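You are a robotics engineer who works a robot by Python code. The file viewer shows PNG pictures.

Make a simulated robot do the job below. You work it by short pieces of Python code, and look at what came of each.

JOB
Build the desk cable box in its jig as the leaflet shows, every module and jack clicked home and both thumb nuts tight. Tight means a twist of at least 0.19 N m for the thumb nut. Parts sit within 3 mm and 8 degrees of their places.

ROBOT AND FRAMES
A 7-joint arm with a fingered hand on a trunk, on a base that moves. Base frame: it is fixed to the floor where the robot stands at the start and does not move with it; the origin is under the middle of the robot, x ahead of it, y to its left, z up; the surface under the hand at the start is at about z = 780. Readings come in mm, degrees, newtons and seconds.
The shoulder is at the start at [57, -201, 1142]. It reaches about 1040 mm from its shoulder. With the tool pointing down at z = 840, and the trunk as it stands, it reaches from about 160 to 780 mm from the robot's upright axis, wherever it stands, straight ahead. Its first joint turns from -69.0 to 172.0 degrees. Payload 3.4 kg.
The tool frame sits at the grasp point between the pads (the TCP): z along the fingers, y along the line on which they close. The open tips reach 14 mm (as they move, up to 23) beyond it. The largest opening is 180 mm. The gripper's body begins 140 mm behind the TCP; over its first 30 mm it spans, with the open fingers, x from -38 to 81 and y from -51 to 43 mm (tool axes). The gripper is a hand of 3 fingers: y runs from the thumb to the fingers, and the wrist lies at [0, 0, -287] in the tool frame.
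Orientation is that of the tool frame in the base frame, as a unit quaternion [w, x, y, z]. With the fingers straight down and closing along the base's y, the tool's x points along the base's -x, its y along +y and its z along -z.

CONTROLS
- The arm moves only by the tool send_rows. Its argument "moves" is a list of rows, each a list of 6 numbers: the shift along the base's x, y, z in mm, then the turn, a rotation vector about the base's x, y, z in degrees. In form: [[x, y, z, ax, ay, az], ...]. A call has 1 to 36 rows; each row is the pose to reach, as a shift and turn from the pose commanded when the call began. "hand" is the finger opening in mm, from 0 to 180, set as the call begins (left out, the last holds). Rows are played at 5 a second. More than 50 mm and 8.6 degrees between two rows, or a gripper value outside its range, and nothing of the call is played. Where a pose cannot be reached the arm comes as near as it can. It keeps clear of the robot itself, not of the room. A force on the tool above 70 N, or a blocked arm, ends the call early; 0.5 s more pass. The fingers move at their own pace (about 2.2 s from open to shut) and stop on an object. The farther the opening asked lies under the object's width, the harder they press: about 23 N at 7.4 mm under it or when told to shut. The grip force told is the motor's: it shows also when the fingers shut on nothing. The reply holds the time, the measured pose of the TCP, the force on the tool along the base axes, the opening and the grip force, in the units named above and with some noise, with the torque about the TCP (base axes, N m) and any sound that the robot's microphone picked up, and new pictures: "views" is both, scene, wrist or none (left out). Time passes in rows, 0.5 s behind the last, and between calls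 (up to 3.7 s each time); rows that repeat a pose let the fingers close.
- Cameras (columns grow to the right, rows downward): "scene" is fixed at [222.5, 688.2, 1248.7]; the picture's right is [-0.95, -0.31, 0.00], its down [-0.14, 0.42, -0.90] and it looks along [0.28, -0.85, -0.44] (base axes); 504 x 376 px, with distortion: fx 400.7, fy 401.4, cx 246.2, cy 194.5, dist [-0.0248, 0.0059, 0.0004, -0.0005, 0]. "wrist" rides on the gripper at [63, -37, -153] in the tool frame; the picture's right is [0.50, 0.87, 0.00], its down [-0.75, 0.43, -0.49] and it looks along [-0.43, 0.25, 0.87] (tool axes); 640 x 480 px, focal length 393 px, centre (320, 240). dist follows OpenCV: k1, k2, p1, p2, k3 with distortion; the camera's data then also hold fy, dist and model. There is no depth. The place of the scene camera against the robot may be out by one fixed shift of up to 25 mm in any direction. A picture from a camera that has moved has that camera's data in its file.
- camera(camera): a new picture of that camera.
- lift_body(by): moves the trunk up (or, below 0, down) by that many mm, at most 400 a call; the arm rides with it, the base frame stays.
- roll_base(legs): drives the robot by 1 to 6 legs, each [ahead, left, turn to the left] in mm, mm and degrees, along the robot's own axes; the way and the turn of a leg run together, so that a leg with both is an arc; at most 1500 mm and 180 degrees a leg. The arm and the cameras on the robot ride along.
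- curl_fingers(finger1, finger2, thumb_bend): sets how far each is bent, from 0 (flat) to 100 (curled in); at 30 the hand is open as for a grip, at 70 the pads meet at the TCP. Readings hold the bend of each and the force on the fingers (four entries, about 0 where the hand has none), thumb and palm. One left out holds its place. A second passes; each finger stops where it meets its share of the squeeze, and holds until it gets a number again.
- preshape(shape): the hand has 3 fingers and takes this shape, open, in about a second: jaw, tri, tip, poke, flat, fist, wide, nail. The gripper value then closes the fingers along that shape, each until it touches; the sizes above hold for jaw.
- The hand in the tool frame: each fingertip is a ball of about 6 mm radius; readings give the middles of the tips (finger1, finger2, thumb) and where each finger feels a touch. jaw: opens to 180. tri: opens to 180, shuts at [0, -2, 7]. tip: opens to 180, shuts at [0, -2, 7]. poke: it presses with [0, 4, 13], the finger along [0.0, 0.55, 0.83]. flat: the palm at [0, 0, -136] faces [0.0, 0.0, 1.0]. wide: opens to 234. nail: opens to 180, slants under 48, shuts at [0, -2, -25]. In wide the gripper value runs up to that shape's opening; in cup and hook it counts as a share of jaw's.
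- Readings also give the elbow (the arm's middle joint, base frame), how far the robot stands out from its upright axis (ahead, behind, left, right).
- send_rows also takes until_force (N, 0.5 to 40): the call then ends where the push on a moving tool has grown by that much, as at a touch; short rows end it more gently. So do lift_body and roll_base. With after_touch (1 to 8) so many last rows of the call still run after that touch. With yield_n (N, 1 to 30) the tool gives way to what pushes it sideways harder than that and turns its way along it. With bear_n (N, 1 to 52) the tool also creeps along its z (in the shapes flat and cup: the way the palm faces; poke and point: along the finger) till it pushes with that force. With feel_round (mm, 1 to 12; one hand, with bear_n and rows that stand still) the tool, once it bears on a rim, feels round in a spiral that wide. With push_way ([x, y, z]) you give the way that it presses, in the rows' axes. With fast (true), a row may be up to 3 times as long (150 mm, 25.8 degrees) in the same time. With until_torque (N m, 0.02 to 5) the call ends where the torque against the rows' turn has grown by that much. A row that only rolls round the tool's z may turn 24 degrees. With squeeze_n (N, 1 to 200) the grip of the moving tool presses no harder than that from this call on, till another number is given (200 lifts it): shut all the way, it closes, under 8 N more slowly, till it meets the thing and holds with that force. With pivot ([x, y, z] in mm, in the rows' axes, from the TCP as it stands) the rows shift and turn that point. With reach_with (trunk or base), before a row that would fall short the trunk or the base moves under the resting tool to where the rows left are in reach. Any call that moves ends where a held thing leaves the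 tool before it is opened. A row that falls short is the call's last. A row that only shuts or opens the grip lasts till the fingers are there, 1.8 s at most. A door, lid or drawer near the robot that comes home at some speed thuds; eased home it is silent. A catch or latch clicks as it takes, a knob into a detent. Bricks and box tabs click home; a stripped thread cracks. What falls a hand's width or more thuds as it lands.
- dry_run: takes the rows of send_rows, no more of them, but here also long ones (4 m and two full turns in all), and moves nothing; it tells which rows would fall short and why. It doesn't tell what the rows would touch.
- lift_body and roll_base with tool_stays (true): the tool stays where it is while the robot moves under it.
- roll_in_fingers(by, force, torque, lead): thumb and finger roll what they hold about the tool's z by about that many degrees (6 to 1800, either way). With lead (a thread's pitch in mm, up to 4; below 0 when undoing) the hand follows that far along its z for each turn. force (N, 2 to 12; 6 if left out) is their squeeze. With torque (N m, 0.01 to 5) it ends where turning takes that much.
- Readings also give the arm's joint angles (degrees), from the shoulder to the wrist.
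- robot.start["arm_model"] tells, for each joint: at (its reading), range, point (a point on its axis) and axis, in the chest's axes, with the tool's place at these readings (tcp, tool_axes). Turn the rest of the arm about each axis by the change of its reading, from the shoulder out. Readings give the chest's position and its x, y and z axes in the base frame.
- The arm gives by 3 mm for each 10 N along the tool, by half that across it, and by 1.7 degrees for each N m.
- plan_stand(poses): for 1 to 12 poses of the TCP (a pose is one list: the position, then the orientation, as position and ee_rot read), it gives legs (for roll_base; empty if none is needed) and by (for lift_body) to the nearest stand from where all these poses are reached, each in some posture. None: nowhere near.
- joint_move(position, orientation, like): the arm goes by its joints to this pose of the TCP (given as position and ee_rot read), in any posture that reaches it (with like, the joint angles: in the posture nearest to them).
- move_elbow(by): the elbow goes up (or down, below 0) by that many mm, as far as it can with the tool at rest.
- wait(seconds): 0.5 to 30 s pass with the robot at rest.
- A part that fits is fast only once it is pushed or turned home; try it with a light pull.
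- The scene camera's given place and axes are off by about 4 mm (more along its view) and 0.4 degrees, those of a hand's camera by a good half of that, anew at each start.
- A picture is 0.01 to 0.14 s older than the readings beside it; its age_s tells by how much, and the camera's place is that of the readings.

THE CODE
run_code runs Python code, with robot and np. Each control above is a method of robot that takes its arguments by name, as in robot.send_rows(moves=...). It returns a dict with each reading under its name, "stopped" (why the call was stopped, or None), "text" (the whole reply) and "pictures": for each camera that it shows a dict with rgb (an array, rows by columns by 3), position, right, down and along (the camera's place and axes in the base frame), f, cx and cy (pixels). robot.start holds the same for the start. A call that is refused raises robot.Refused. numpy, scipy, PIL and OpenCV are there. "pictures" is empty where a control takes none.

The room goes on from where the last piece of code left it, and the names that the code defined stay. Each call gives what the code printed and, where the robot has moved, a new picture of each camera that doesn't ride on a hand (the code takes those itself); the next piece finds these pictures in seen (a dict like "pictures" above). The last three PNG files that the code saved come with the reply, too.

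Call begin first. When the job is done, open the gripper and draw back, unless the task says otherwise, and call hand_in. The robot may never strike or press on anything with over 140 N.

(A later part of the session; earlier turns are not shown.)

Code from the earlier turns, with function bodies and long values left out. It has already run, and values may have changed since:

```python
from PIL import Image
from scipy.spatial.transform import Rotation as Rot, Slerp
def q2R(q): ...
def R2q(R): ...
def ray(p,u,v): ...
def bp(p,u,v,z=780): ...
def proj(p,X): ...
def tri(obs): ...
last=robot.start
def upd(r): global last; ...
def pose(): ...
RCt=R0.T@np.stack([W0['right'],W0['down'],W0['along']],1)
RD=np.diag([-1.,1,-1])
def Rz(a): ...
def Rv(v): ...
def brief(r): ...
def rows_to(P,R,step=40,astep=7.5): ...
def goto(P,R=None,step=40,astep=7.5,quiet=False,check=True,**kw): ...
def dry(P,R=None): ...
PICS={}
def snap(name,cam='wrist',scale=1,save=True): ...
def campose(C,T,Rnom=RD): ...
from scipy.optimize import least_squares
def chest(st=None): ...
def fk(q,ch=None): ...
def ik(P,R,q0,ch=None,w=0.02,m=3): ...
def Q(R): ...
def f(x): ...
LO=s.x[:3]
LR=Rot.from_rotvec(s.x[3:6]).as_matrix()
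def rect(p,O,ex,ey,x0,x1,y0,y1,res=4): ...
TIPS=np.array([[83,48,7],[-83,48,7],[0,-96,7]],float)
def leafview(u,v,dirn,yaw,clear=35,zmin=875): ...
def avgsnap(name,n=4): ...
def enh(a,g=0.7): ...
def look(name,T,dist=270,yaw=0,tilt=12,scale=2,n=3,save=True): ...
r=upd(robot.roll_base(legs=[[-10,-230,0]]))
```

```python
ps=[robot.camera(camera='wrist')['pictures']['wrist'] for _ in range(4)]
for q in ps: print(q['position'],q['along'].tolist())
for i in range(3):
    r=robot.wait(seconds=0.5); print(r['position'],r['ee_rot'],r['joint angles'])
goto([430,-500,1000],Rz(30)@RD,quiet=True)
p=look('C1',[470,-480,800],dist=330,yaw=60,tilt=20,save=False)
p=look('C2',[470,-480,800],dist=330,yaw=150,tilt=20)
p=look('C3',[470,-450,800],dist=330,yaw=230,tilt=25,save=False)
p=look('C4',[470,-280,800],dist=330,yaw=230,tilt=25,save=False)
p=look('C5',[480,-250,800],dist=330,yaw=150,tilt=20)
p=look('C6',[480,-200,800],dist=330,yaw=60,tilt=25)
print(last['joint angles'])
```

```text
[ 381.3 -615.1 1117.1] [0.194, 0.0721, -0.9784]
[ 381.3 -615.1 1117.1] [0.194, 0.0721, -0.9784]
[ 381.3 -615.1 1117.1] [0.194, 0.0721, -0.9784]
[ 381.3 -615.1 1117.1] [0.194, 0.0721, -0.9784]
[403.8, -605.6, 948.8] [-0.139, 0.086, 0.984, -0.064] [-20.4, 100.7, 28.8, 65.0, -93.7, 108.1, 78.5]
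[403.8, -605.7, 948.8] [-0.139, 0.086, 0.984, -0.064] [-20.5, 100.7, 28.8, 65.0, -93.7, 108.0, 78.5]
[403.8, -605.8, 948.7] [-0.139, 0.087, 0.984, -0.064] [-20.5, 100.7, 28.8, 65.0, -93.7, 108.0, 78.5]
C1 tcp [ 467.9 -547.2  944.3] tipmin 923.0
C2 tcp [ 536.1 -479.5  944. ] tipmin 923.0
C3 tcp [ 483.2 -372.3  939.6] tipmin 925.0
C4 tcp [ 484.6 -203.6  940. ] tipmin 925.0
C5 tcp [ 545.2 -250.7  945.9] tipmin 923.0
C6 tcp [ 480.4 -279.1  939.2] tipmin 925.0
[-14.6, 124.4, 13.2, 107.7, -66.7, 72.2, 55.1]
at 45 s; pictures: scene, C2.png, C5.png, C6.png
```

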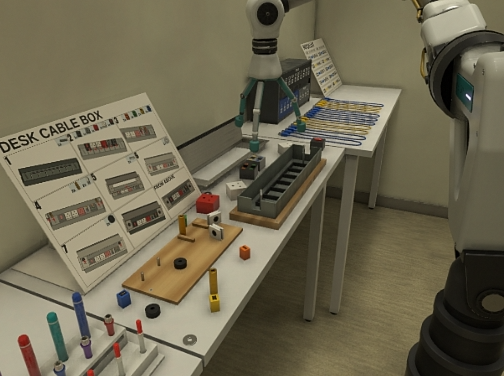

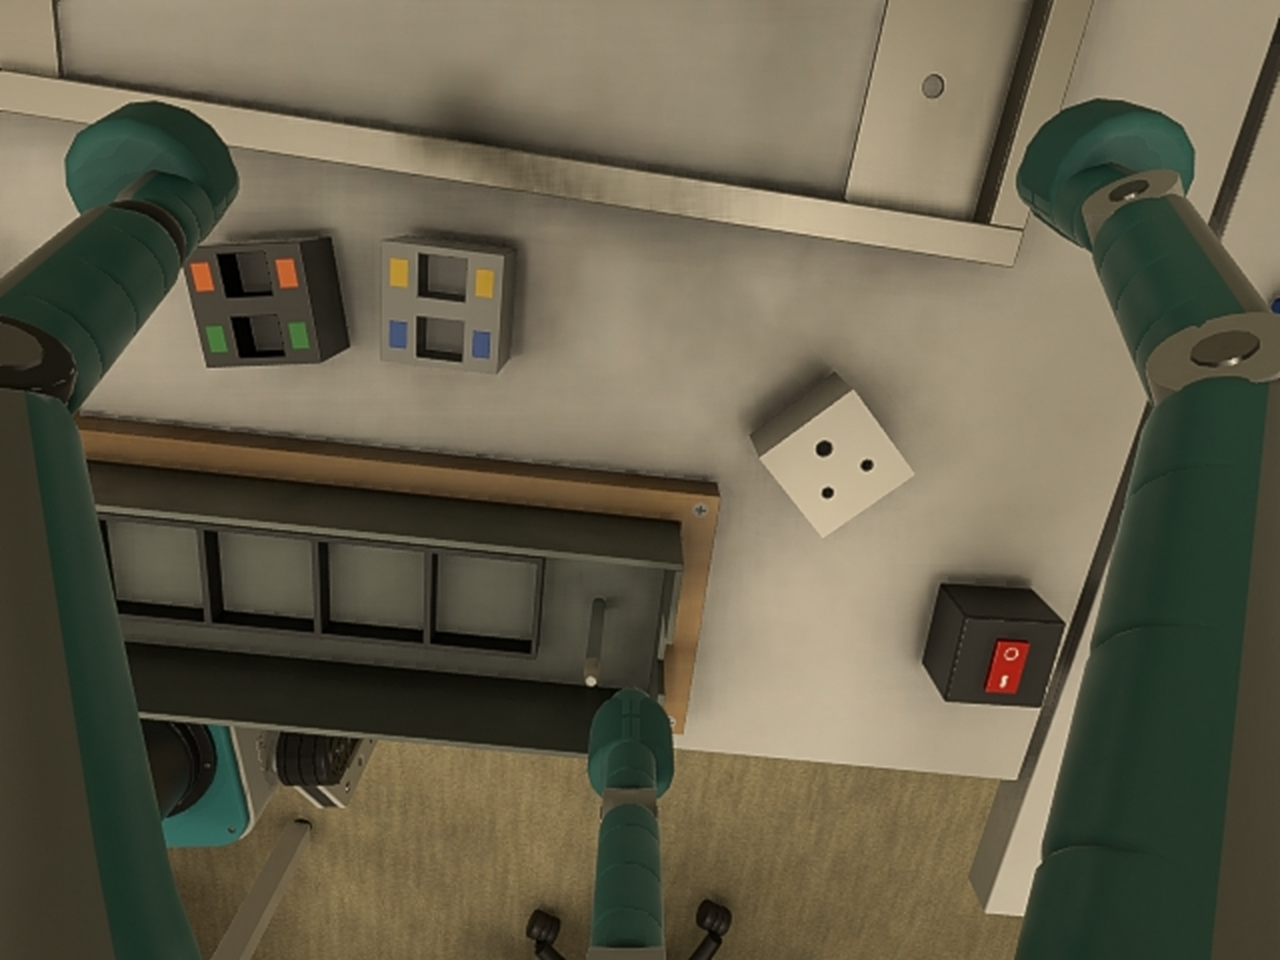

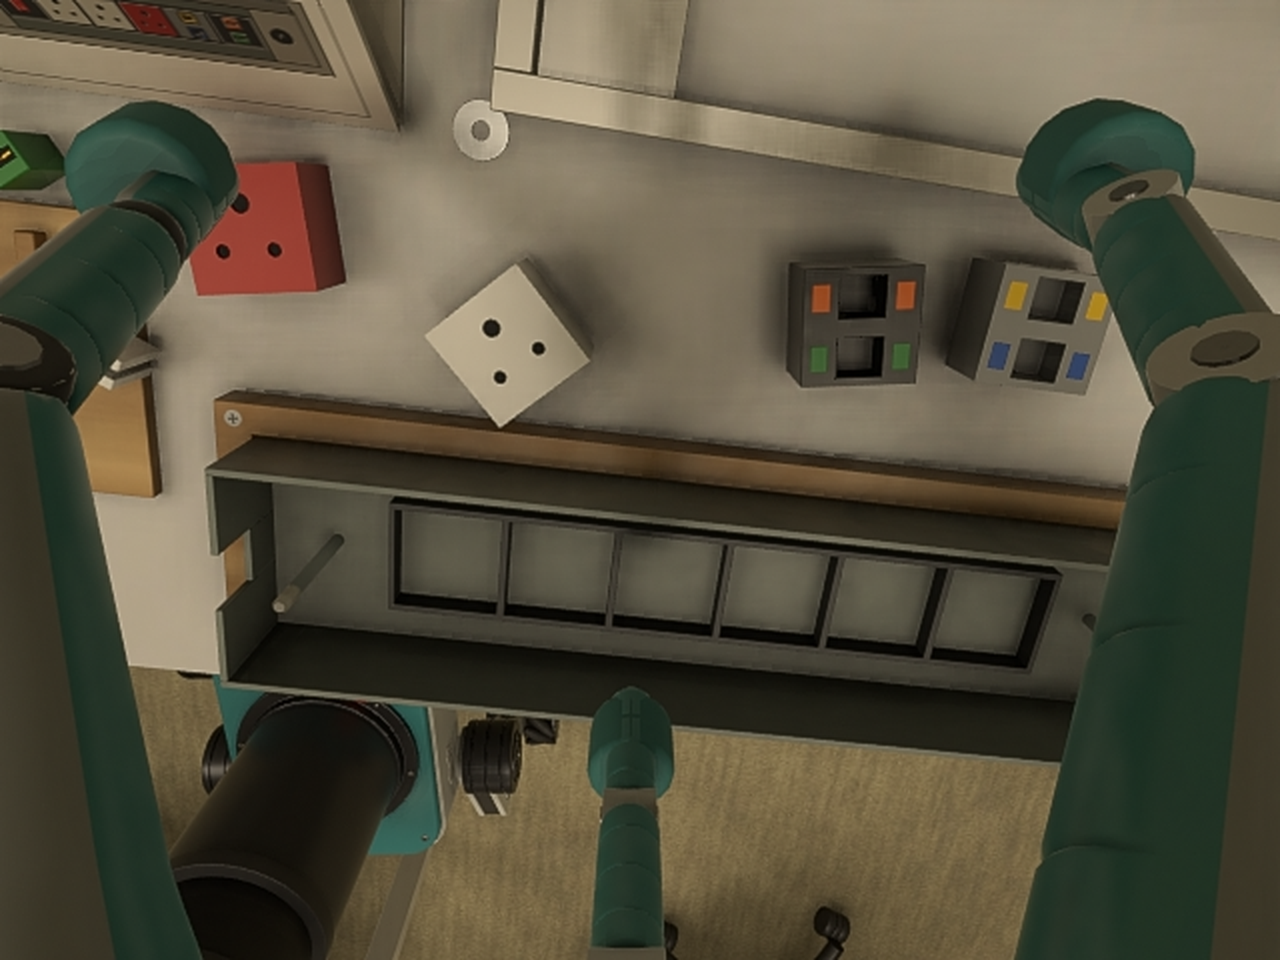

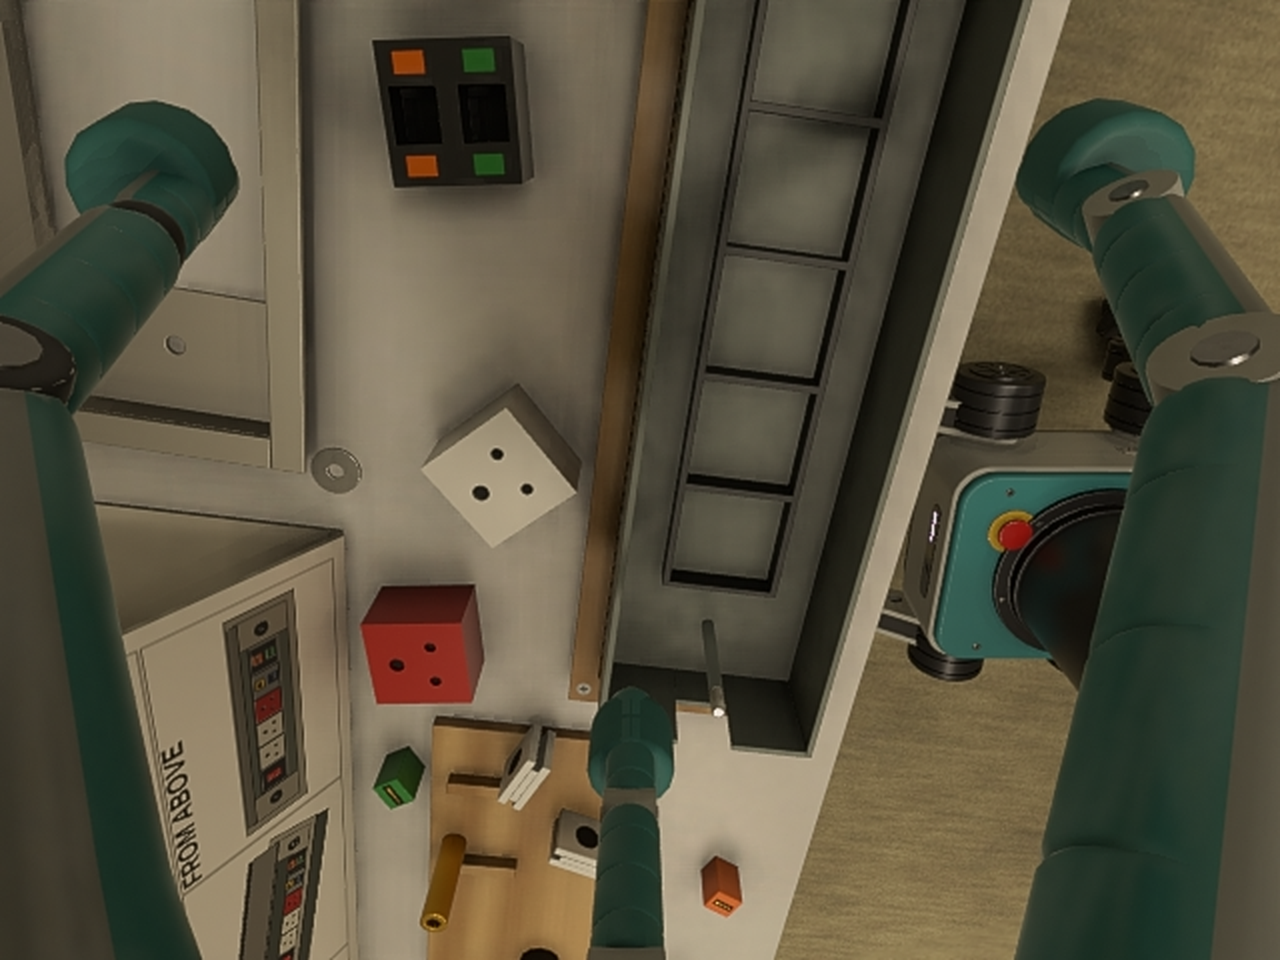

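```python
from scipy import ndimage as ndi
F0={
'w1e':[('B2',426,453),('C2',824,449)],'w1a':[('B2',388,421),('C2',867,465)],'w1b':[('B2',433,406),('C2',827,492)],
'w2e':[('B1',847,677),('C5',491,328)],'w2a':[('B1',816,647),('C5',538,348)],'w2b':[('B1',860,636),('C5',500,377)],
're':[('B1',990,829),('C6',396,665)],'ra':[('B1',984,791),('C6',430,647)],'rb':[('B1',1024,804),('C6',435,681)],
'y1':[('B1',326,512),('C2',485,283)],'y2':[('B1',396,546),('C2',399,273)],'b1':[('B1',348,462),('C2',481,344)],'b2':[('B1',420,498),('C2',398,334)],
'o1':[('B1',491,580),('C5',905,295)],'o2':[('B1',563,602),('C5',821,298)],'g1':[('B1',506,529),('C5',901,356)],'g2':[('B1',580,552),('C5',819,359)],
}
def T2(obs): return tri([(PICS[n],u/2,v/2) for n,u,v in obs])
X0={k:T2(v) for k,v in F0.items()}
for k,v in X0.items(): print(k,v)
def blob(p,uv,rad):
    # centroid (continuous coords, pixel centre = idx+0.5) of the blob nearest uv that differs from its ring
    u,v=int(uv[0]),int(uv[1]);h=int(rad*2.2+4)
    if u-h<0 or v-h<0 or u+h>=640 or v+h>=480: return None
    a=p['rgb'][v-h:v+h+1,u-h:u+h+1].astype(float)
    return a,u-h,v-h
def findblob(p,X,kind):
    uv=proj(p,X); d=np.linalg.norm(X-p['position']); s=393/d
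    b=blob(p,uv,3.2*s if kind in 'wr' else 5*s)
    if b is None: return None
    a,u0,v0=b; R_,G_,B_=a[...,0],a[...,1],a[...,2]
    sc={'w':-a.mean(2),'r':-R_,'y':(R_+G_)/2-B_,'b':B_-R_,'o':R_-B_,'g':G_-(R_+B_)/2}[kind]
    yy,xx=np.mgrid[:a.shape[0],:a.shape[1]]
    dd=np.hypot(xx+u0+.5-uv[0],yy+v0+.5-uv[1])
    pk=np.percentile(sc[dd<4.5],90); bg=np.median(sc)
    if pk-bg<20: return None
    lab,n=ndi.label(sc>(pk+bg)/2)
    i=np.argmax(np.where(dd<4.5,sc,-1e9)); l=lab.ravel()[i]
    m=lab==l
    if m[0].any() or m[-1].any() or m[:,0].any() or m[:,-1].any(): return None
    md=ndi.binary_dilation(m); w=np.clip((sc-bg)/(pk-bg),0,1)*md
    return np.array([(w*xx).sum()/w.sum()+u0+.5,(w*yy).sum()/w.sum()+v0+.5]),m.sum()/s/s
OBS=[]
names=['A2','A3','B1','B2','B3','C1','C2','C3','C4','C5','C6','L2']
for n in names:
    s_=n
    for k,(X,_) in X0.items():
        b=findblob(PICS[n],X,k[0])
        if b is not None:
            OBS.append((n,k,b[0])); s_+=' %s(%.1f,%.1f;%d)'%(k,*(b[0]-proj(PICS[n],X)),b[1])
    print(s_)
```

```text
w1e (array([ 485.3, -557.6,  804.4]), [2.98, 2.98])
w1a (array([ 478.1, -575.8,  803.9]), [2.93, 2.93])
w1b (array([ 466.3, -560.5,  803.7]), [3.07, 3.07])
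w2e (array([ 544.1, -194.1,  797.9]), [2.95, 2.95])
w2a (array([ 536. , -212.1,  797.2]), [2.96, 2.96])
w2b (array([ 524.5, -196.4,  797.8]), [2.94, 2.94])
re (array([598.7, -95.4, 786.3]), [2.18, 2.18])
ra (array([ 579.6, -109.3,  790.2]), [2.21, 2.21])
rb (array([579.5, -88.4, 789.6]), [2.22, 2.22])
y1 (array([ 549.8, -426. ,  812.5]), [3.5, 3.5])
y2 (array([ 553.6, -395.2,  813.3]), [3.6, 3.6])
b1 (array([ 527.2, -423. ,  812.4]), [3.83, 3.83])
b2 (array([ 531.2, -392. ,  812.3]), [3.6, 3.6])
o1 (array([ 555.9, -355.7,  797.6]), [2.56, 2.56])
o2 (array([ 554.9, -323.3,  796.9]), [2.65, 2.65])
g1 (array([ 532.1, -356.7,  797.8]), [2.59, 2.59])
g2 (array([ 530.9, -324. ,  797.5]), [2.5, 2.5])
A2 ra(0.7,-1.2;27)
A3
B1 w2e(-3.4,-0.3;39) w2a(-3.3,0.2;20) w2b(-3.3,-0.1;22) re(-1.7,-2.0;53) ra(-1.3,-1.9;25) rb(-1.4,-2.2;28) y1(-1.8,-4.1;64) y2(-1.7,-4.0;61) b1(-2.0,-3.9;63) b2(-2.3,-4.0;57) o1(-2.9,0.4;70) o2(-2.9,0.7;68) g1(-2.8,0.5;70) g2(-3.1,0.6;68)
B2 w1e(-3.5,-0.8;37) w1a(-3.5,-0.6;21) w1b(-3.6,-0.8;20) y1(-3.8,-3.0;60) y2(-3.9,-3.0;63) b1(-3.9,-2.8;57) b2(-3.8,-2.7;60) o1(3.0,5.4;83) o2(3.4,5.9;94) g1(3.1,5.5;81) g2(3.0,5.7;87)
B3 w1e(-2.0,0.2;34) w1a(-1.7,0.5;18) w1b(-1.8,0.4;17) y1(-5.0,-4.0;90) y2(-5.3,-4.2;112) b1(-5.1,-3.8;83) b2(-5.0,-3.8;82)
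C1 w1e(-4.7,1.0;41) w1a(-5.0,1.3;23) w1b(-4.6,1.1;20) y1(-3.2,-2.5;59) y2(-3.0,-2.8;57) b1(-3.2,-2.6;55) b2(-2.9,-2.5;49)
C2 w1e(-3.7,-0.1;35) w1a(-3.7,0.1;20) w1b(-3.4,0.4;18) y1(-3.8,-3.3;68) y2(-4.0,-3.7;73) b1(-3.6,-3.2;65) b2(-3.8,-2.9;64)
C3 w1e(-1.7,0.3;29) w1a(-1.6,0.5;17) w1b(-1.9,0.8;16) y1(-2.1,-4.6;61) y2(-2.1,-5.4;68) b1(-2.2,-4.5;58) b2(-2.3,-4.7;62) o1(-0.9,-5.3;88) o2(-1.1,-6.3;105) g1(-1.3,-5.3;84) g2(-1.5,-5.9;96)
C4 w1e(-1.0,2.5;30) w1b(-1.0,2.9;18) w2e(-0.6,5.1;44) w2a(-0.3,5.1;23) w2b(-0.6,4.9;22) y1(-1.5,-3.3;51) y2(-1.4,-4.2;58) b1(-1.5,-3.3;56) b2(-1.6,-3.4;47) o1(0.3,4.2;65) o2(0.3,4.7;69) g1(0.2,3.9;64) g2(0.3,4.4;66)
C5 w2e(-3.0,1.9;41) w2a(-3.0,2.0;21) w2b(-3.1,1.9;20) y1(-6.9,-3.0;116) y2(-7.3,-3.8;123) b1(-6.5,-3.2;111) b2(-6.4,-3.1;89) o1(-2.9,1.6;85) o2(-3.0,1.8;80) g1(-3.1,1.6;79) g2(-2.9,1.5;76)
C6 w2e(-4.6,1.6;35) w2a(-4.9,2.0;21) w2b(-4.7,2.0;21) re(-0.7,2.2;37) ra(-1.1,2.5;19) rb(-0.8,2.2;19) o1(-5.5,2.3;111) o2(-5.5,2.5;93) g1(-5.5,2.8;109) g2(-5.5,2.4;90)
L2 ra(1.8,2.4;24)
at 45 s; pictures: none, as the robot has not moved
```

```python
def corr(p,x):
    q=dict(p); Rc=np.stack([p['right'],p['down'],p['along']],1)
    U,_,Vt=np.linalg.svd(Rc);Rc=U@Vt
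    q['position']=p['position']+Rc@x[:3]
    Rn=Rc@Rot.from_rotvec(x[3:6],degrees=True).as_matrix()
    q['right'],q['down'],q['along']=Rn.T
    q['f']=p['f']+(x[6] if len(x)>6 else 0)
    if len(x)>7: q['dist']=np.array([x[7],0,0,0,0]); q['fy']=q['f']
    return q
keys=list(X0)
def ba(nx,OBS):
    def f(x):
        C={n:corr(PICS[n],x[:nx]) for n in set(o[0] for o in OBS)}
        X=x[nx:].reshape(-1,3)
        return np.concatenate([proj(C[n],X[keys.index(k)])-uv for n,k,uv in OBS])
    s=least_squares(f,np.r_[np.zeros(nx),np.concatenate([X0[k][0] for k in keys])],loss='soft_l1',f_scale=.4)
    return s
for nx in (6,7,8):
    s=ba(nx,OBS); res=s.fun.reshape(-1,2)
    print(nx,np.round(s.x[:nx],3).tolist(),'rms',np.sqrt((res**2).mean()))
    cov=np.linalg.inv(s.jac.T@s.jac)*(res**2).mean(); print(' sd',np.round(np.sqrt(np.diag(cov))[:nx],3).tolist())
    print({k:np.round(v,1).tolist() for k,v in zip(keys,s.x[nx:].reshape(-1,3))})
    for n in names:
        m=[i for i,o in enumerate(OBS) if o[0]==n]
        if m: print('  ',n,np.round(res[m].mean(0),2).tolist(),np.round(res[m].std(0),2).tolist(),end='')
    print()
```

```text
6 [0.923, 4.829, -8.633, 0.03, 0.309, -0.155] rms 0.7581877382380413
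 sd [0.844, 1.052, 1.253, 0.155, 0.143, 0.086]
{'w1e': [486.3, -556.0, 818.5], 'w1a': [479.4, -573.8, 817.9], 'w1b': [467.5, -558.9, 818.3], 'w2e': [543.1, -196.6, 817.5], 'w2a': [535.3, -214.1, 817.6], 'w2b': [524.1, -198.7, 817.7], 're': [589.4, -106.4, 814.1], 'ra': [579.3, -105.8, 799.2], 'rb': [572.3, -97.6, 814.5], 'y1': [550.8, -425.1, 818.9], 'y2': [554.9, -393.9, 818.9], 'b1': [528.1, -422.3, 818.9], 'b2': [532.1, -391.1, 818.8], 'o1': [555.2, -352.6, 818.9], 'o2': [554.0, -321.1, 818.8], 'g1': [532.1, -353.5, 818.9], 'g2': [530.9, -322.0, 818.8]}
   A2 [-0.19, -1.67] [0.0, 0.0]   B1 [0.45, 0.77] [0.35, 0.4]   B2 [0.27, -0.4] [0.25, 0.23]   B3 [0.33, 0.35] [0.15, 0.09]   C1 [-0.42, -0.28] [0.42, 0.04]   C2 [-0.06, -1.01] [0.21, 0.16]   C3 [-0.39, 1.55] [0.32, 0.65]   C4 [-1.46, -0.13] [0.29, 0.11]   C5 [0.5, -0.29] [0.27, 0.31]   C6 [-0.28, -0.03] [0.49, 0.26]   L2 [0.28, 0.03] [0.0, 0.0]
7 [1.157, 6.882, -0.863, 0.356, 0.273, -0.158, -11.449] rms 0.7486964907107847
 sd [0.803, 1.773, 5.705, 0.279, 0.138, 0.085, 8.258]
{'w1e': [486.3, -556.0, 820.1], 'w1a': [479.4, -573.8, 819.2], 'w1b': [467.6, -558.9, 820.0], 'w2e': [543.2, -196.7, 818.5], 'w2a': [535.5, -214.1, 818.4], 'w2b': [524.2, -198.7, 818.6], 're': [591.6, -103.0, 810.8], 'ra': [579.4, -105.7, 800.4], 'rb': [574.0, -94.5, 811.7], 'y1': [550.8, -425.2, 820.1], 'y2': [554.9, -393.9, 820.1], 'b1': [528.2, -422.4, 820.1], 'b2': [532.2, -391.1, 820.0], 'o1': [555.1, -352.4, 820.1], 'o2': [553.9, -321.0, 819.9], 'g1': [532.1, -353.2, 820.1], 'g2': [530.9, -321.8, 819.8]}
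   A2 [-0.01, -1.67] [0.0, 0.0]   B1 [0.49, 0.73] [0.33, 0.4]   B2 [0.3, -0.41] [0.26, 0.23]   B3 [0.27, 0.4] [0.1, 0.12]   C1 [-0.33, -0.24] [0.32, 0.08]   C2 [-0.04, -0.94] [0.24, 0.24]   C3 [-0.38, 1.44] [0.33, 0.35]   C4 [-1.6, -0.1] [0.43, 0.1]   C5 [0.42, -0.33] [0.37, 0.36]   C6 [-0.29, -0.06] [0.43, 0.17]   L2 [0.12, 0.11] [0.0, 0.0]
8 [2.391, 7.34, 1.491, 0.441, 0.043, -0.205, -12.588, -0.019] rms 0.710400844271264
 sd [0.997, 1.764, 5.876, 0.281, 0.18, 0.079, 8.423, 0.01]
{'w1e': [486.3, -555.7, 820.4], 'w1a': [479.4, -573.7, 818.9], 'w1b': [467.5, -558.6, 820.4], 'w2e': [543.0, -196.9, 818.9], 'w2a': [535.2, -214.3, 819.0], 'w2b': [524.0, -199.0, 819.1], 're': [592.5, -101.3, 808.9], 'ra': [579.7, -105.7, 800.3], 'rb': [574.8, -92.7, 809.7], 'y1': [550.9, -425.3, 819.9], 'y2': [554.9, -393.8, 819.9], 'b1': [528.1, -422.4, 819.8], 'b2': [532.1, -390.9, 819.7], 'o1': [555.1, -352.5, 819.5], 'o2': [553.9, -320.9, 819.7], 'g1': [532.1, -353.3, 819.5], 'g2': [530.9, -321.7, 819.7]}
   A2 [0.2, -1.48] [0.0, 0.0]   B1 [0.54, 0.73] [0.37, 0.39]   B2 [0.39, -0.32] [0.3, 0.15]   B3 [0.3, 0.44] [0.26, 0.37]   C1 [-0.34, -0.32] [0.27, 0.18]   C2 [-0.02, -1.06] [0.1, 0.42]   C3 [-0.3, 1.24] [0.17, 0.31]   C4 [-1.43, -0.09] [0.31, 0.24]   C5 [0.46, -0.38] [0.38, 0.33]   C6 [-0.26, -0.04] [0.41, 0.16]   L2 [-0.05, 0.02] [0.0, 0.0]
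at 45 s; pictures: none, as the robot has not moved
```

```python
s=ba(6,OBS); CX=s.x[:6]; XX=dict(zip(keys,s.x[6:].reshape(-1,3)))
for k in ('re','ra','rb'):
    n,u,v=F0[k][0]; XX[k]=bp(corr(PICS[n],CX),u/2,v/2,818)
X0={k:(v,0) for k,v in XX.items()}
def detect(names):
    O=[]
    for n in names:
        p=corr(PICS[n],CX)
        for k,X in XX.items():
            b=findblob(p,X,k[0])
            if b is not None and np.linalg.norm(b[0]-proj(p,X))<4: O.append((n,k,b[0]))
    return O
names=['A2','A3','B1','B2','B3','C1','C2','C3','C4','C5','C6','L2']
OBS=detect(names)
def rep(nx):
    s=ba(nx,OBS); res=s.fun.reshape(-1,2)
    print(nx,np.round(s.x[:nx],3).tolist(),'rms',np.sqrt((res**2).mean()))
    cov=np.linalg.inv(s.jac.T@s.jac)*(res**2).mean(); print(' sd',np.round(np.sqrt(np.diag(cov))[:nx],3).tolist())
    print({k:np.round(v,1).tolist() for k,v in zip(keys,s.x[nx:].reshape(-1,3))})
    for n in names:
        m=[i for i,o in enumerate(OBS) if o[0]==n]
        if m: print('  ',n,len(m),np.round(res[m].mean(0),2).tolist(),np.round(res[m].std(0),2).tolist(),PICS[n]['state']['joint angles'],PICS[n]['state']['chest position'])
    return s
s=rep(6)
for n in names:
    p=PICS[n];st=p['state'];Rc=np.stack([p['right'],p['down'],p['along']],1);Rt=q2R(st['ee_rot'])
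    pf,Rf,_=fk(np.array(st['joint angles']),chest(st))
    print(n,Rt.T@(p['position']-st['position']),'fk-read',pf-st['position'],Rot.from_matrix(Rf@Rt.T).as_rotvec(degrees=True))
```

```text
6 [1.957, 2.446, -4.971, -0.116, 0.136, 0.005] rms 0.7918659136587957
 sd [0.909, 0.84, 0.591, 0.134, 0.149, 0.067]
{'w1e': [485.6, -556.3, 813.9], 'w1a': [478.7, -574.1, 813.7], 'w1b': [466.8, -559.1, 813.8], 'w2e': [543.3, -196.9, 813.9], 'w2a': [535.4, -214.4, 813.9], 'w2b': [524.2, -198.9, 814.0], 're': [588.5, -109.0, 813.6], 'ra': [572.1, -119.0, 813.9], 'rb': [571.7, -99.8, 813.6], 'y1': [550.7, -425.5, 814.7], 'y2': [554.8, -394.2, 814.9], 'b1': [527.9, -422.6, 814.7], 'b2': [532.0, -391.3, 814.8], 'o1': [554.8, -352.8, 815.1], 'o2': [553.8, -321.4, 815.2], 'g1': [531.8, -353.6, 815.0], 'g2': [530.9, -322.0, 814.7]}
   A2 1 [-0.2, -0.73] [0.0, 0.0] [-41.4, 126.3, 40.3, 97.3, -65.1, 91.4, 130.1] [60.2, 324.8, 1142.0]
   A3 8 [0.04, -0.42] [0.2, 0.47] [-38.0, 115.5, 35.9, 83.6, -74.6, 97.7, 109.2] [59.0, 324.0, 1144.2]
   B1 16 [0.23, 1.66] [0.63, 0.43] [-31.7, 116.8, 33.9, 94.3, -70.8, 98.7, 119.2] [50.9, 89.4, 1146.0]
   B2 11 [0.35, -0.13] [0.24, 0.23] [-23.6, 103.7, 30.4, 81.0, -85.3, 107.2, 97.5] [49.4, 85.8, 1147.2]
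   B3 7 [0.38, 0.2] [0.18, 0.06] [-20.4, 100.7, 28.8, 65.0, -93.7, 108.1, 78.5] [49.4, 85.2, 1146.2]
   C1 11 [-0.22, -0.22] [0.48, 0.11] [-11.0, 95.2, 27.3, 81.9, -96.9, 99.0, 22.7] [49.4, 85.2, 1146.1]
   C2 11 [0.01, -0.36] [0.14, 0.16] [-16.9, 100.0, 26.8, 81.0, -81.0, 84.3, -63.6] [49.7, 85.5, 1142.3]
   C3 11 [-0.92, 1.39] [0.18, 0.74] [-17.9, 100.6, 28.1, 94.1, -75.7, 90.7, -130.7] [49.5, 85.8, 1142.0]
   C4 13 [-1.4, -0.41] [0.2, 0.42] [-29.2, 116.6, 34.6, 109.0, -68.0, 76.2, -107.3] [49.1, 86.4, 1148.5]
   C5 13 [0.58, -0.17] [0.21, 0.17] [-23.6, 119.8, 27.0, 104.4, -71.9, 68.9, -31.4] [50.2, 86.7, 1145.2]
   C6 10 [-0.44, 0.03] [0.55, 0.16] [-14.6, 124.4, 13.2, 107.7, -66.7, 72.2, 55.1] [50.4, 86.7, 1144.8]
   L2 5 [0.14, 0.05] [0.14, 0.04] [-18.3, 130.1, 6.2, 105.7, -69.3, 47.3, 151.6] [58.7, 323.8, 1142.3]
A2 [  63.1  -35.2 -154.1] fk-read [-0.5  6.3  1.9] [-0.3 -0.1 -0.1]
A3 [  63.7  -36.6 -153.8] fk-read [-0.9  5.4  3.3] [-0.3 -0.4  0. ]
B1 [  63.4  -36.1 -153.8] fk-read [0.5 5.3 5.2] [-0.3 -0.1 -0. ]
B2 [  63.9  -37.6 -153.6] fk-read [-2.   4.8  5.4] [-0.4 -0.2  0.1]
B3 [  63.5  -37.8 -153. ] fk-read [-1.3  5.8  5.6] [-0.3 -0.2  0.1]
C1 [  63.   -37.2 -154.5] fk-read [-1.3  5.3  5.7] [-0.3 -0.1  0.1]
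C2 [  64.4  -35.7 -154. ] fk-read [-1.3  3.7  3.6] [-0.3 -0.2  0. ]
C3 [  64.2  -36.6 -154. ] fk-read [-2.4  4.9  2.3] [-0.3 -0.  -0. ]
C4 [  62.8  -36.5 -154. ] fk-read [-2.2  4.3  3.9] [-0.3  0.   0.1]
C5 [  62.8  -36.8 -153.9] fk-read [-1.2  5.4  4.3] [-0.2 -0.2 -0. ]
C6 [  62.1  -36.6 -153.6] fk-read [-1.1  5.7  3.5] [-0.2  0.1  0. ]
L2 [  62.6  -36.2 -153.7] fk-read [-2.2  3.8  3.7] [-0.4 -0.  -0.1]
at 45 s; pictures: none, as the robot has not moved
```

```python
def resid(p):
    q=corr(p,CX);o=[]
    for k,X in XX.items():
        b=findblob(q,X,k[0])
        if b is not None and np.linalg.norm(b[0]-proj(q,X))<4: o.append(proj(q,X)-b[0])
    return np.round(np.mean(o,0),2).tolist(),len(o)
CX=s.x[:6]; XX=dict(zip(keys,s.x[6:].reshape(-1,3)))
P_,R_=pose()
p=robot.camera(camera='wrist')['pictures']['wrist'];print('now',p['position'],resid(p))
for d in ([0,-60,0],[0,0,0],[0,60,0],[0,0,0],[-50,0,0],[0,0,0]):
    r=goto(P_+d,R_,quiet=True,views='wrist'); p=r['pictures']['wrist']; print(d,r['time_s'],r['position'],p['position'],resid(p))
    for i in range(3):
        rr=robot.camera(camera='wrist');p=rr['pictures']['wrist'];print('   ',p['position'],resid(p),p['age_s'])
    r=upd(robot.wait(seconds=2));p=robot.camera(camera='wrist')['pictures']['wrist'];print('  w',r['time_s'],r['position'],p['position'],resid(p))
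```

```text
now [ 480.5 -338.3 1098.2] ([-0.43, 0.03], 10)
[0, -60, 0] 46.0 [481.2, -339.0, 938.0] [ 482.  -400.9 1095.7] ([0.38, 2.4], 12)
    [ 482.  -400.9 1095.7] ([0.38, 2.4], 12) 0.116
    [ 482.  -400.9 1095.7] ([0.38, 2.4], 12) 0.116
    [ 482.  -400.9 1095.7] ([0.38, 2.4], 12) 0.116
  w 48.0 [479.2, -337.8, 938.9] [ 480.6 -399.  1098. ] ([-0.25, -1.37], 12)
[0, 0, 0] 49.1 [481.7, -279.6, 937.4] [ 481.3 -339.7 1097. ] ([0.33, 0.63], 10)
    [ 481.3 -339.7 1097. ] ([0.33, 0.63], 10) 0.108
    [ 481.3 -339.7 1097. ] ([0.33, 0.63], 10) 0.108
    [ 481.3 -339.7 1097. ] ([0.33, 0.63], 10) 0.108
  w 51.1 [481.9, -279.4, 937.6] [ 481.4 -339.7 1097.1] ([0.12, -0.04], 10)
[0, 60, 0] 52.1 [480.5, -219.3, 940.5] [ 481.3 -278.6 1101.1] ([2.47, 0.83], 6)
    [ 481.3 -278.6 1101.1] ([2.47, 0.82], 6) 0.116
    [ 481.3 -278.6 1101.1] ([2.47, 0.82], 6) 0.116
    [ 481.3 -278.6 1101.1] ([2.47, 0.82], 6) 0.116
  w 54.1 [480.6, -219.3, 940.7] [ 481.4 -278.7 1101.2] ([2.26, -0.66], 6)
[0, 0, 0] 56.1 [482.5, -279.6, 940.4] [ 480.7 -339.8 1100.2] ([0.09, -0.52], 10)
    [ 480.7 -339.8 1100.2] ([0.09, -0.52], 10) 0.11
    [ 480.7 -339.8 1100.2] ([0.09, -0.52], 10) 0.11
    [ 480.7 -339.8 1100.2] ([0.1, -0.51], 10) 0.11
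  w 58.1 [482.7, -279.3, 940.4] [ 480.8 -339.5 1100.2] ([-0.4, -0.51], 10)
[-50, 0, 0] 59.1 [429.1, -280.0, 938.7] [ 430.  -341.2 1097. ] ([-0.54, 0.13], 10)
    [ 430.  -341.2 1097. ] ([-0.54, 0.13], 10) 0.101
    [ 430.  -341.2 1097. ] ([-0.55, 0.13], 10) 0.101
    [ 430.  -341.2 1097. ] ([-0.54, 0.13], 10) 0.101
  w 61.1 [428.9, -280.1, 939.0] [ 430.1 -341.1 1097.3] ([0.41, -0.02], 10)
[0, 0, 0] 61.9 [480.3, -279.4, 939.5] [ 481.1 -339.5 1098.7] ([2.48, -0.71], 10)
    [ 481.1 -339.5 1098.7] ([2.48, -0.71], 10) 0.093
    [ 481.1 -339.5 1098.7] ([2.48, -0.71], 10) 0.093
    [ 481.1 -339.5 1098.7] ([2.48, -0.71], 10) 0.093
  w 63.9 [480.7, -279.5, 939.3] [ 479.2 -339.6 1098.5] ([-1.12, -0.34], 10)
at 64 s; pictures: scene
```

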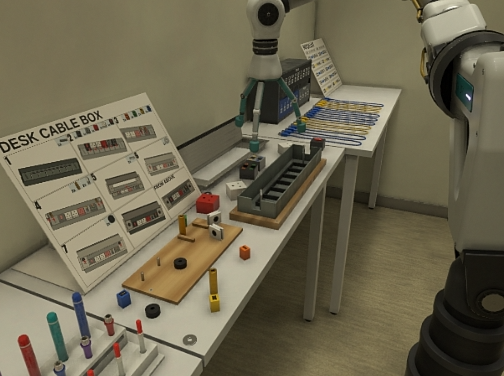

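```python
def track(n,dt=0.5):
    for i in range(n):
        r=upd(robot.wait(seconds=dt));p=robot.camera(camera='wrist')['pictures']['wrist']
        q=corr(p,CX); b=findblob(q,XX['w2e'],'w')[0]
        print(r['time_s'],r['position'],p['position'],np.round(p['along'],4).tolist(),'blob',np.round(b,2).tolist(),'pred',np.round(proj(q,XX['w2e']),2).tolist())
track(6)
r=goto(P_+[0,-40,0],R_,quiet=True)
track(12)
```

```text
64.4 [480.7, -279.5, 939.3] [ 479.2 -339.6 1098.6] [0.0053, 0.4187, -0.9081] blob [241.93, 248.87] pred [240.78, 248.21]
64.9 [480.7, -279.5, 939.3] [ 479.2 -339.6 1098.6] [0.0053, 0.4187, -0.9081] blob [241.94, 248.87] pred [240.78, 248.21]
65.4 [480.7, -279.5, 939.3] [ 479.2 -339.6 1098.6] [0.0053, 0.4188, -0.9081] blob [241.95, 248.85] pred [240.78, 248.2]
66.0 [480.7, -279.5, 939.3] [ 479.2 -339.6 1098.5] [0.0053, 0.4188, -0.9081] blob [241.94, 248.87] pred [240.74, 248.24]
66.5 [480.7, -279.5, 939.3] [ 479.2 -339.6 1098.5] [0.0053, 0.4188, -0.9081] blob [241.93, 248.87] pred [240.76, 248.24]
67.0 [480.7, -279.5, 939.3] [ 479.2 -339.6 1098.5] [0.0053, 0.4188, -0.9081] blob [241.95, 248.89] pred [240.74, 248.25]
68.4 [478.2, -321.0, 938.8] [ 476.9 -381.7 1096.6] [0.0019, 0.4202, -0.9074] blob [241.27, 291.08] pred [239.8, 291.89]
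68.9 [478.3, -320.5, 939.0] [ 477.8 -380.  1097.9] [0.0022, 0.4206, -0.9072] blob [241.39, 290.73] pred [241.01, 289.09]
69.4 [478.1, -320.5, 938.1] [ 477.8 -379.9 1097.9] [0.0021, 0.4206, -0.9072] blob [241.3, 290.64] pred [240.97, 289.01]
70.0 [478.1, -320.5, 938.1] [ 477.8 -379.8 1097.9] [0.0021, 0.4204, -0.9073] blob [241.31, 290.63] pred [240.95, 288.99]
70.5 [478.1, -320.5, 938.1] [ 477.8 -379.8 1097.9] [0.0022, 0.4205, -0.9073] blob [241.35, 290.61] pred [240.99, 288.97]
71.0 [478.1, -320.6, 938.1] [ 477.8 -379.9 1097.9] [0.0022, 0.4205, -0.9073] blob [241.35, 290.65] pred [241.0, 289.05]
71.5 [478.1, -320.6, 938.1] [ 477.8 -379.9 1097.9] [0.0022, 0.4206, -0.9072] blob [241.35, 290.65] pred [241.0, 289.01]
72.0 [478.1, -320.6, 938.1] [ 477.8 -379.9 1097.9] [0.0022, 0.4206, -0.9072] blob [241.35, 290.65] pred [241.01, 289.0]
72.5 [478.1, -320.6, 938.1] [ 477.8 -379.9 1097.9] [0.0022, 0.4206, -0.9072] blob [241.34, 290.66] pred [241.0, 289.02]
73.0 [478.1, -320.6, 938.1] [ 477.8 -379.9 1097.9] [0.0022, 0.4205, -0.9073] blob [241.35, 290.65] pred [241.0, 289.06]
73.5 [478.1, -320.6, 938.1] [ 477.8 -379.9 1097.9] [0.0022, 0.4205, -0.9073] blob [241.35, 290.65] pred [241.0, 289.06]
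74.0 [478.1, -320.6, 938.1] [ 477.8 -379.9 1097.9] [0.0022, 0.4205, -0.9073] blob [241.35, 290.65] pred [241.0, 289.05]
at 74 s; pictures: scene
```

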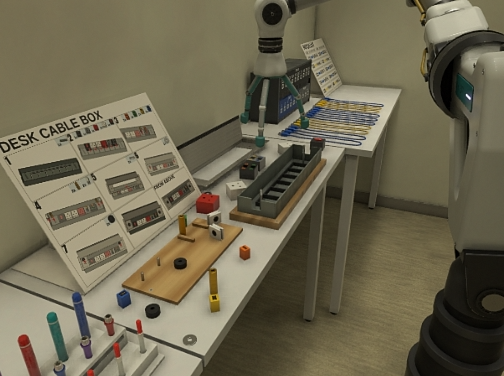

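```python
r=goto([420,-320,1000],Rz(60)@RD,quiet=True)
Z=[0,0,0,0,0,0]
ims=[]
for sh in ('jaw','tri','tip','nail'):
    r=upd(robot.preshape(shape=sh)); print(sh,r['gripper_width'],r['fingertips'])
    for w in (100,60,45,30,16,6,0):
        r=upd(robot.send_rows(moves=[Z]*6,hand=w,views='both' if w in (45,16) else 'none'))
        print('  ',w,r['gripper_width'],r['grasp_force'],r['fingertips'],r['bend'])
        if w in (45,16) and sh in('jaw','tip','nail'):
            ims.append((r['pictures']['wrist']['rgb'],r['pictures']['scene']['rgb']))
Image.fromarray(np.vstack([np.hstack([ims[i][0] for i in (0,2,4)]),np.hstack([ims[i][0] for i in (1,3,5)])])).save('a.png')
Image.fromarray(np.vstack([np.hstack([ims[i][1][0:140,220:350] for i in (0,2,4)]),np.hstack([ims[i][1][0:140,220:350] for i in (1,3,5)])])).resize((390*4,280*4),Image.LANCZOS).save('b.png')
```

```text
jaw 179.7 [[83.0, 47.7, 7.2], [-82.9, 48.3, 6.9], [0.4, -96.2, 6.9]]
   100 98.9 0.1 [[49.8, 28.8, 7.3], [-49.5, 27.5, 6.6], [0.4, -56.1, 7.8]] [48.0, 48.0, 48.0]
   60 60.2 0.0 [[32.9, 18.5, 5.7], [-32.8, 17.7, 7.5], [0.6, -35.4, 6.1]] [57.0, 57.0, 56.0]
   45 45.6 0.2 [[25.6, 14.0, 7.5], [-24.9, 14.1, 7.0], [0.0, -28.6, 6.9]] [60.0, 60.0, 60.0]
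   30 29.7 0.0 [[18.3, 11.4, 7.3], [-18.3, 11.4, 7.1], [-0.3, -21.0, 7.1]] [64.0, 64.0, 63.0]
   16 15.3 0.0 [[11.8, 6.3, 6.9], [-12.2, 7.0, 7.3], [0.4, -13.6, 7.4]] [67.0, 67.0, 67.0]
   6 4.5 0.0 [[8.2, 5.9, 7.2], [-7.9, 5.3, 7.7], [0.0, -8.8, 8.0]] [69.0, 69.0, 69.0]
   0 0.1 23.1 [[3.7, 4.5, 7.2], [-3.8, 3.3, 7.1], [0.6, -2.0, 6.7]] [70.0, 70.0, 71.0]
tri 178.7 [[74.8, 43.4, 11.1], [-75.3, 42.8, 10.6], [-0.5, -92.8, 8.2]]
   100 99.6 0.1 [[48.7, 28.2, 7.2], [-48.7, 27.4, 7.6], [0.1, -55.7, 6.9]] [48.0, 48.0, 48.0]
   60 59.2 0.1 [[31.7, 17.9, 7.1], [-31.8, 18.0, 7.6], [0.6, -36.1, 7.6]] [57.0, 57.0, 57.0]
   45 45.8 0.1 [[25.3, 15.3, 7.0], [-24.5, 13.7, 6.7], [-0.1, -29.1, 7.9]] [60.0, 60.0, 60.0]
   30 29.5 0.1 [[17.8, 11.3, 6.5], [-18.2, 10.6, 6.7], [-0.3, -21.7, 7.8]] [64.0, 64.0, 64.0]
   16 16.0 0.1 [[12.9, 7.2, 7.1], [-12.2, 6.8, 7.8], [0.0, -14.3, 7.7]] [67.0, 67.0, 67.0]
   6 6.6 0.0 [[7.8, 5.0, 7.2], [-7.4, 5.4, 8.0], [0.2, -9.8, 7.0]] [69.0, 69.0, 68.0]
   0 0.0 23.0 [[3.5, 3.9, 7.7], [-3.7, 3.0, 7.2], [-0.1, -3.1, 5.8]] [71.0, 71.0, 72.0]
tip 177.6 [[75.8, 43.9, 8.9], [-78.1, 44.7, 10.5], [0.5, -90.2, 8.8]]
   100 99.6 0.1 [[48.5, 27.8, 7.2], [-49.0, 28.0, 6.8], [0.6, -56.5, 6.7]] [48.0, 48.0, 48.0]
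   60 60.1 0.1 [[30.7, 18.1, 7.2], [-30.7, 17.7, 7.6], [0.0, -35.6, 6.8]] [57.0, 57.0, 57.0]
   45 44.3 0.0 [[25.6, 13.4, 6.8], [-25.0, 13.8, 7.3], [-0.1, -28.9, 7.0]] [60.0, 60.0, 60.0]
   30 29.2 0.0 [[19.0, 10.3, 7.0], [-18.6, 10.0, 8.3], [-0.2, -20.8, 7.0]] [63.0, 63.0, 63.0]
   16 16.1 0.1 [[11.9, 6.6, 6.5], [-12.1, 6.7, 6.8], [-0.1, -13.7, 7.0]] [66.0, 67.0, 66.0]
   6 6.0 0.0 [[7.6, 3.7, 7.0], [-8.2, 5.0, 7.0], [0.6, -8.8, 6.7]] [69.0, 69.0, 68.0]
   0 0.0 23.2 [[4.1, 2.8, 6.5], [-3.4, 3.5, 6.6], [0.5, -1.8, 5.0]] [70.0, 70.0, 73.0]
nail 177.9 [[74.7, 43.3, 9.5], [-74.7, 42.8, 10.1], [0.1, -92.0, 8.9]]
   100 99.6 0.1 [[47.4, 28.4, 7.4], [-49.7, 27.9, 6.9], [0.2, -56.2, 7.2]] [48.0, 48.0, 48.0]
   60 59.6 0.1 [[32.6, 16.8, -8.7], [-31.6, 17.5, -8.9], [-0.4, -36.3, -8.1]] [58.0, 58.0, 48.0]
   45 45.0 0.1 [[25.1, 13.0, -25.5], [-25.5, 13.3, -25.0], [-0.2, -28.3, -24.6]] [65.0, 65.0, 48.0]
   30 30.2 0.1 [[18.4, 9.7, -25.3], [-18.0, 10.4, -24.6], [-0.2, -20.7, -24.4]] [69.0, 69.0, 48.0]
   16 14.7 0.0 [[12.1, 6.1, -24.9], [-11.9, 6.2, -24.6], [-0.1, -14.2, -23.8]] [72.0, 72.0, 48.0]
   6 5.6 0.0 [[8.0, 4.2, -24.9], [-8.2, 5.2, -25.4], [-1.5, -9.6, -24.9]] [73.0, 73.0, 48.0]
   0 0.0 23.1 [[4.8, 2.3, -25.8], [-3.9, 1.5, -25.0], [0.1, -3.6, -25.7]] [75.0, 75.0, 50.0]
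at 141 s; pictures: scene, a.png, b.png
```

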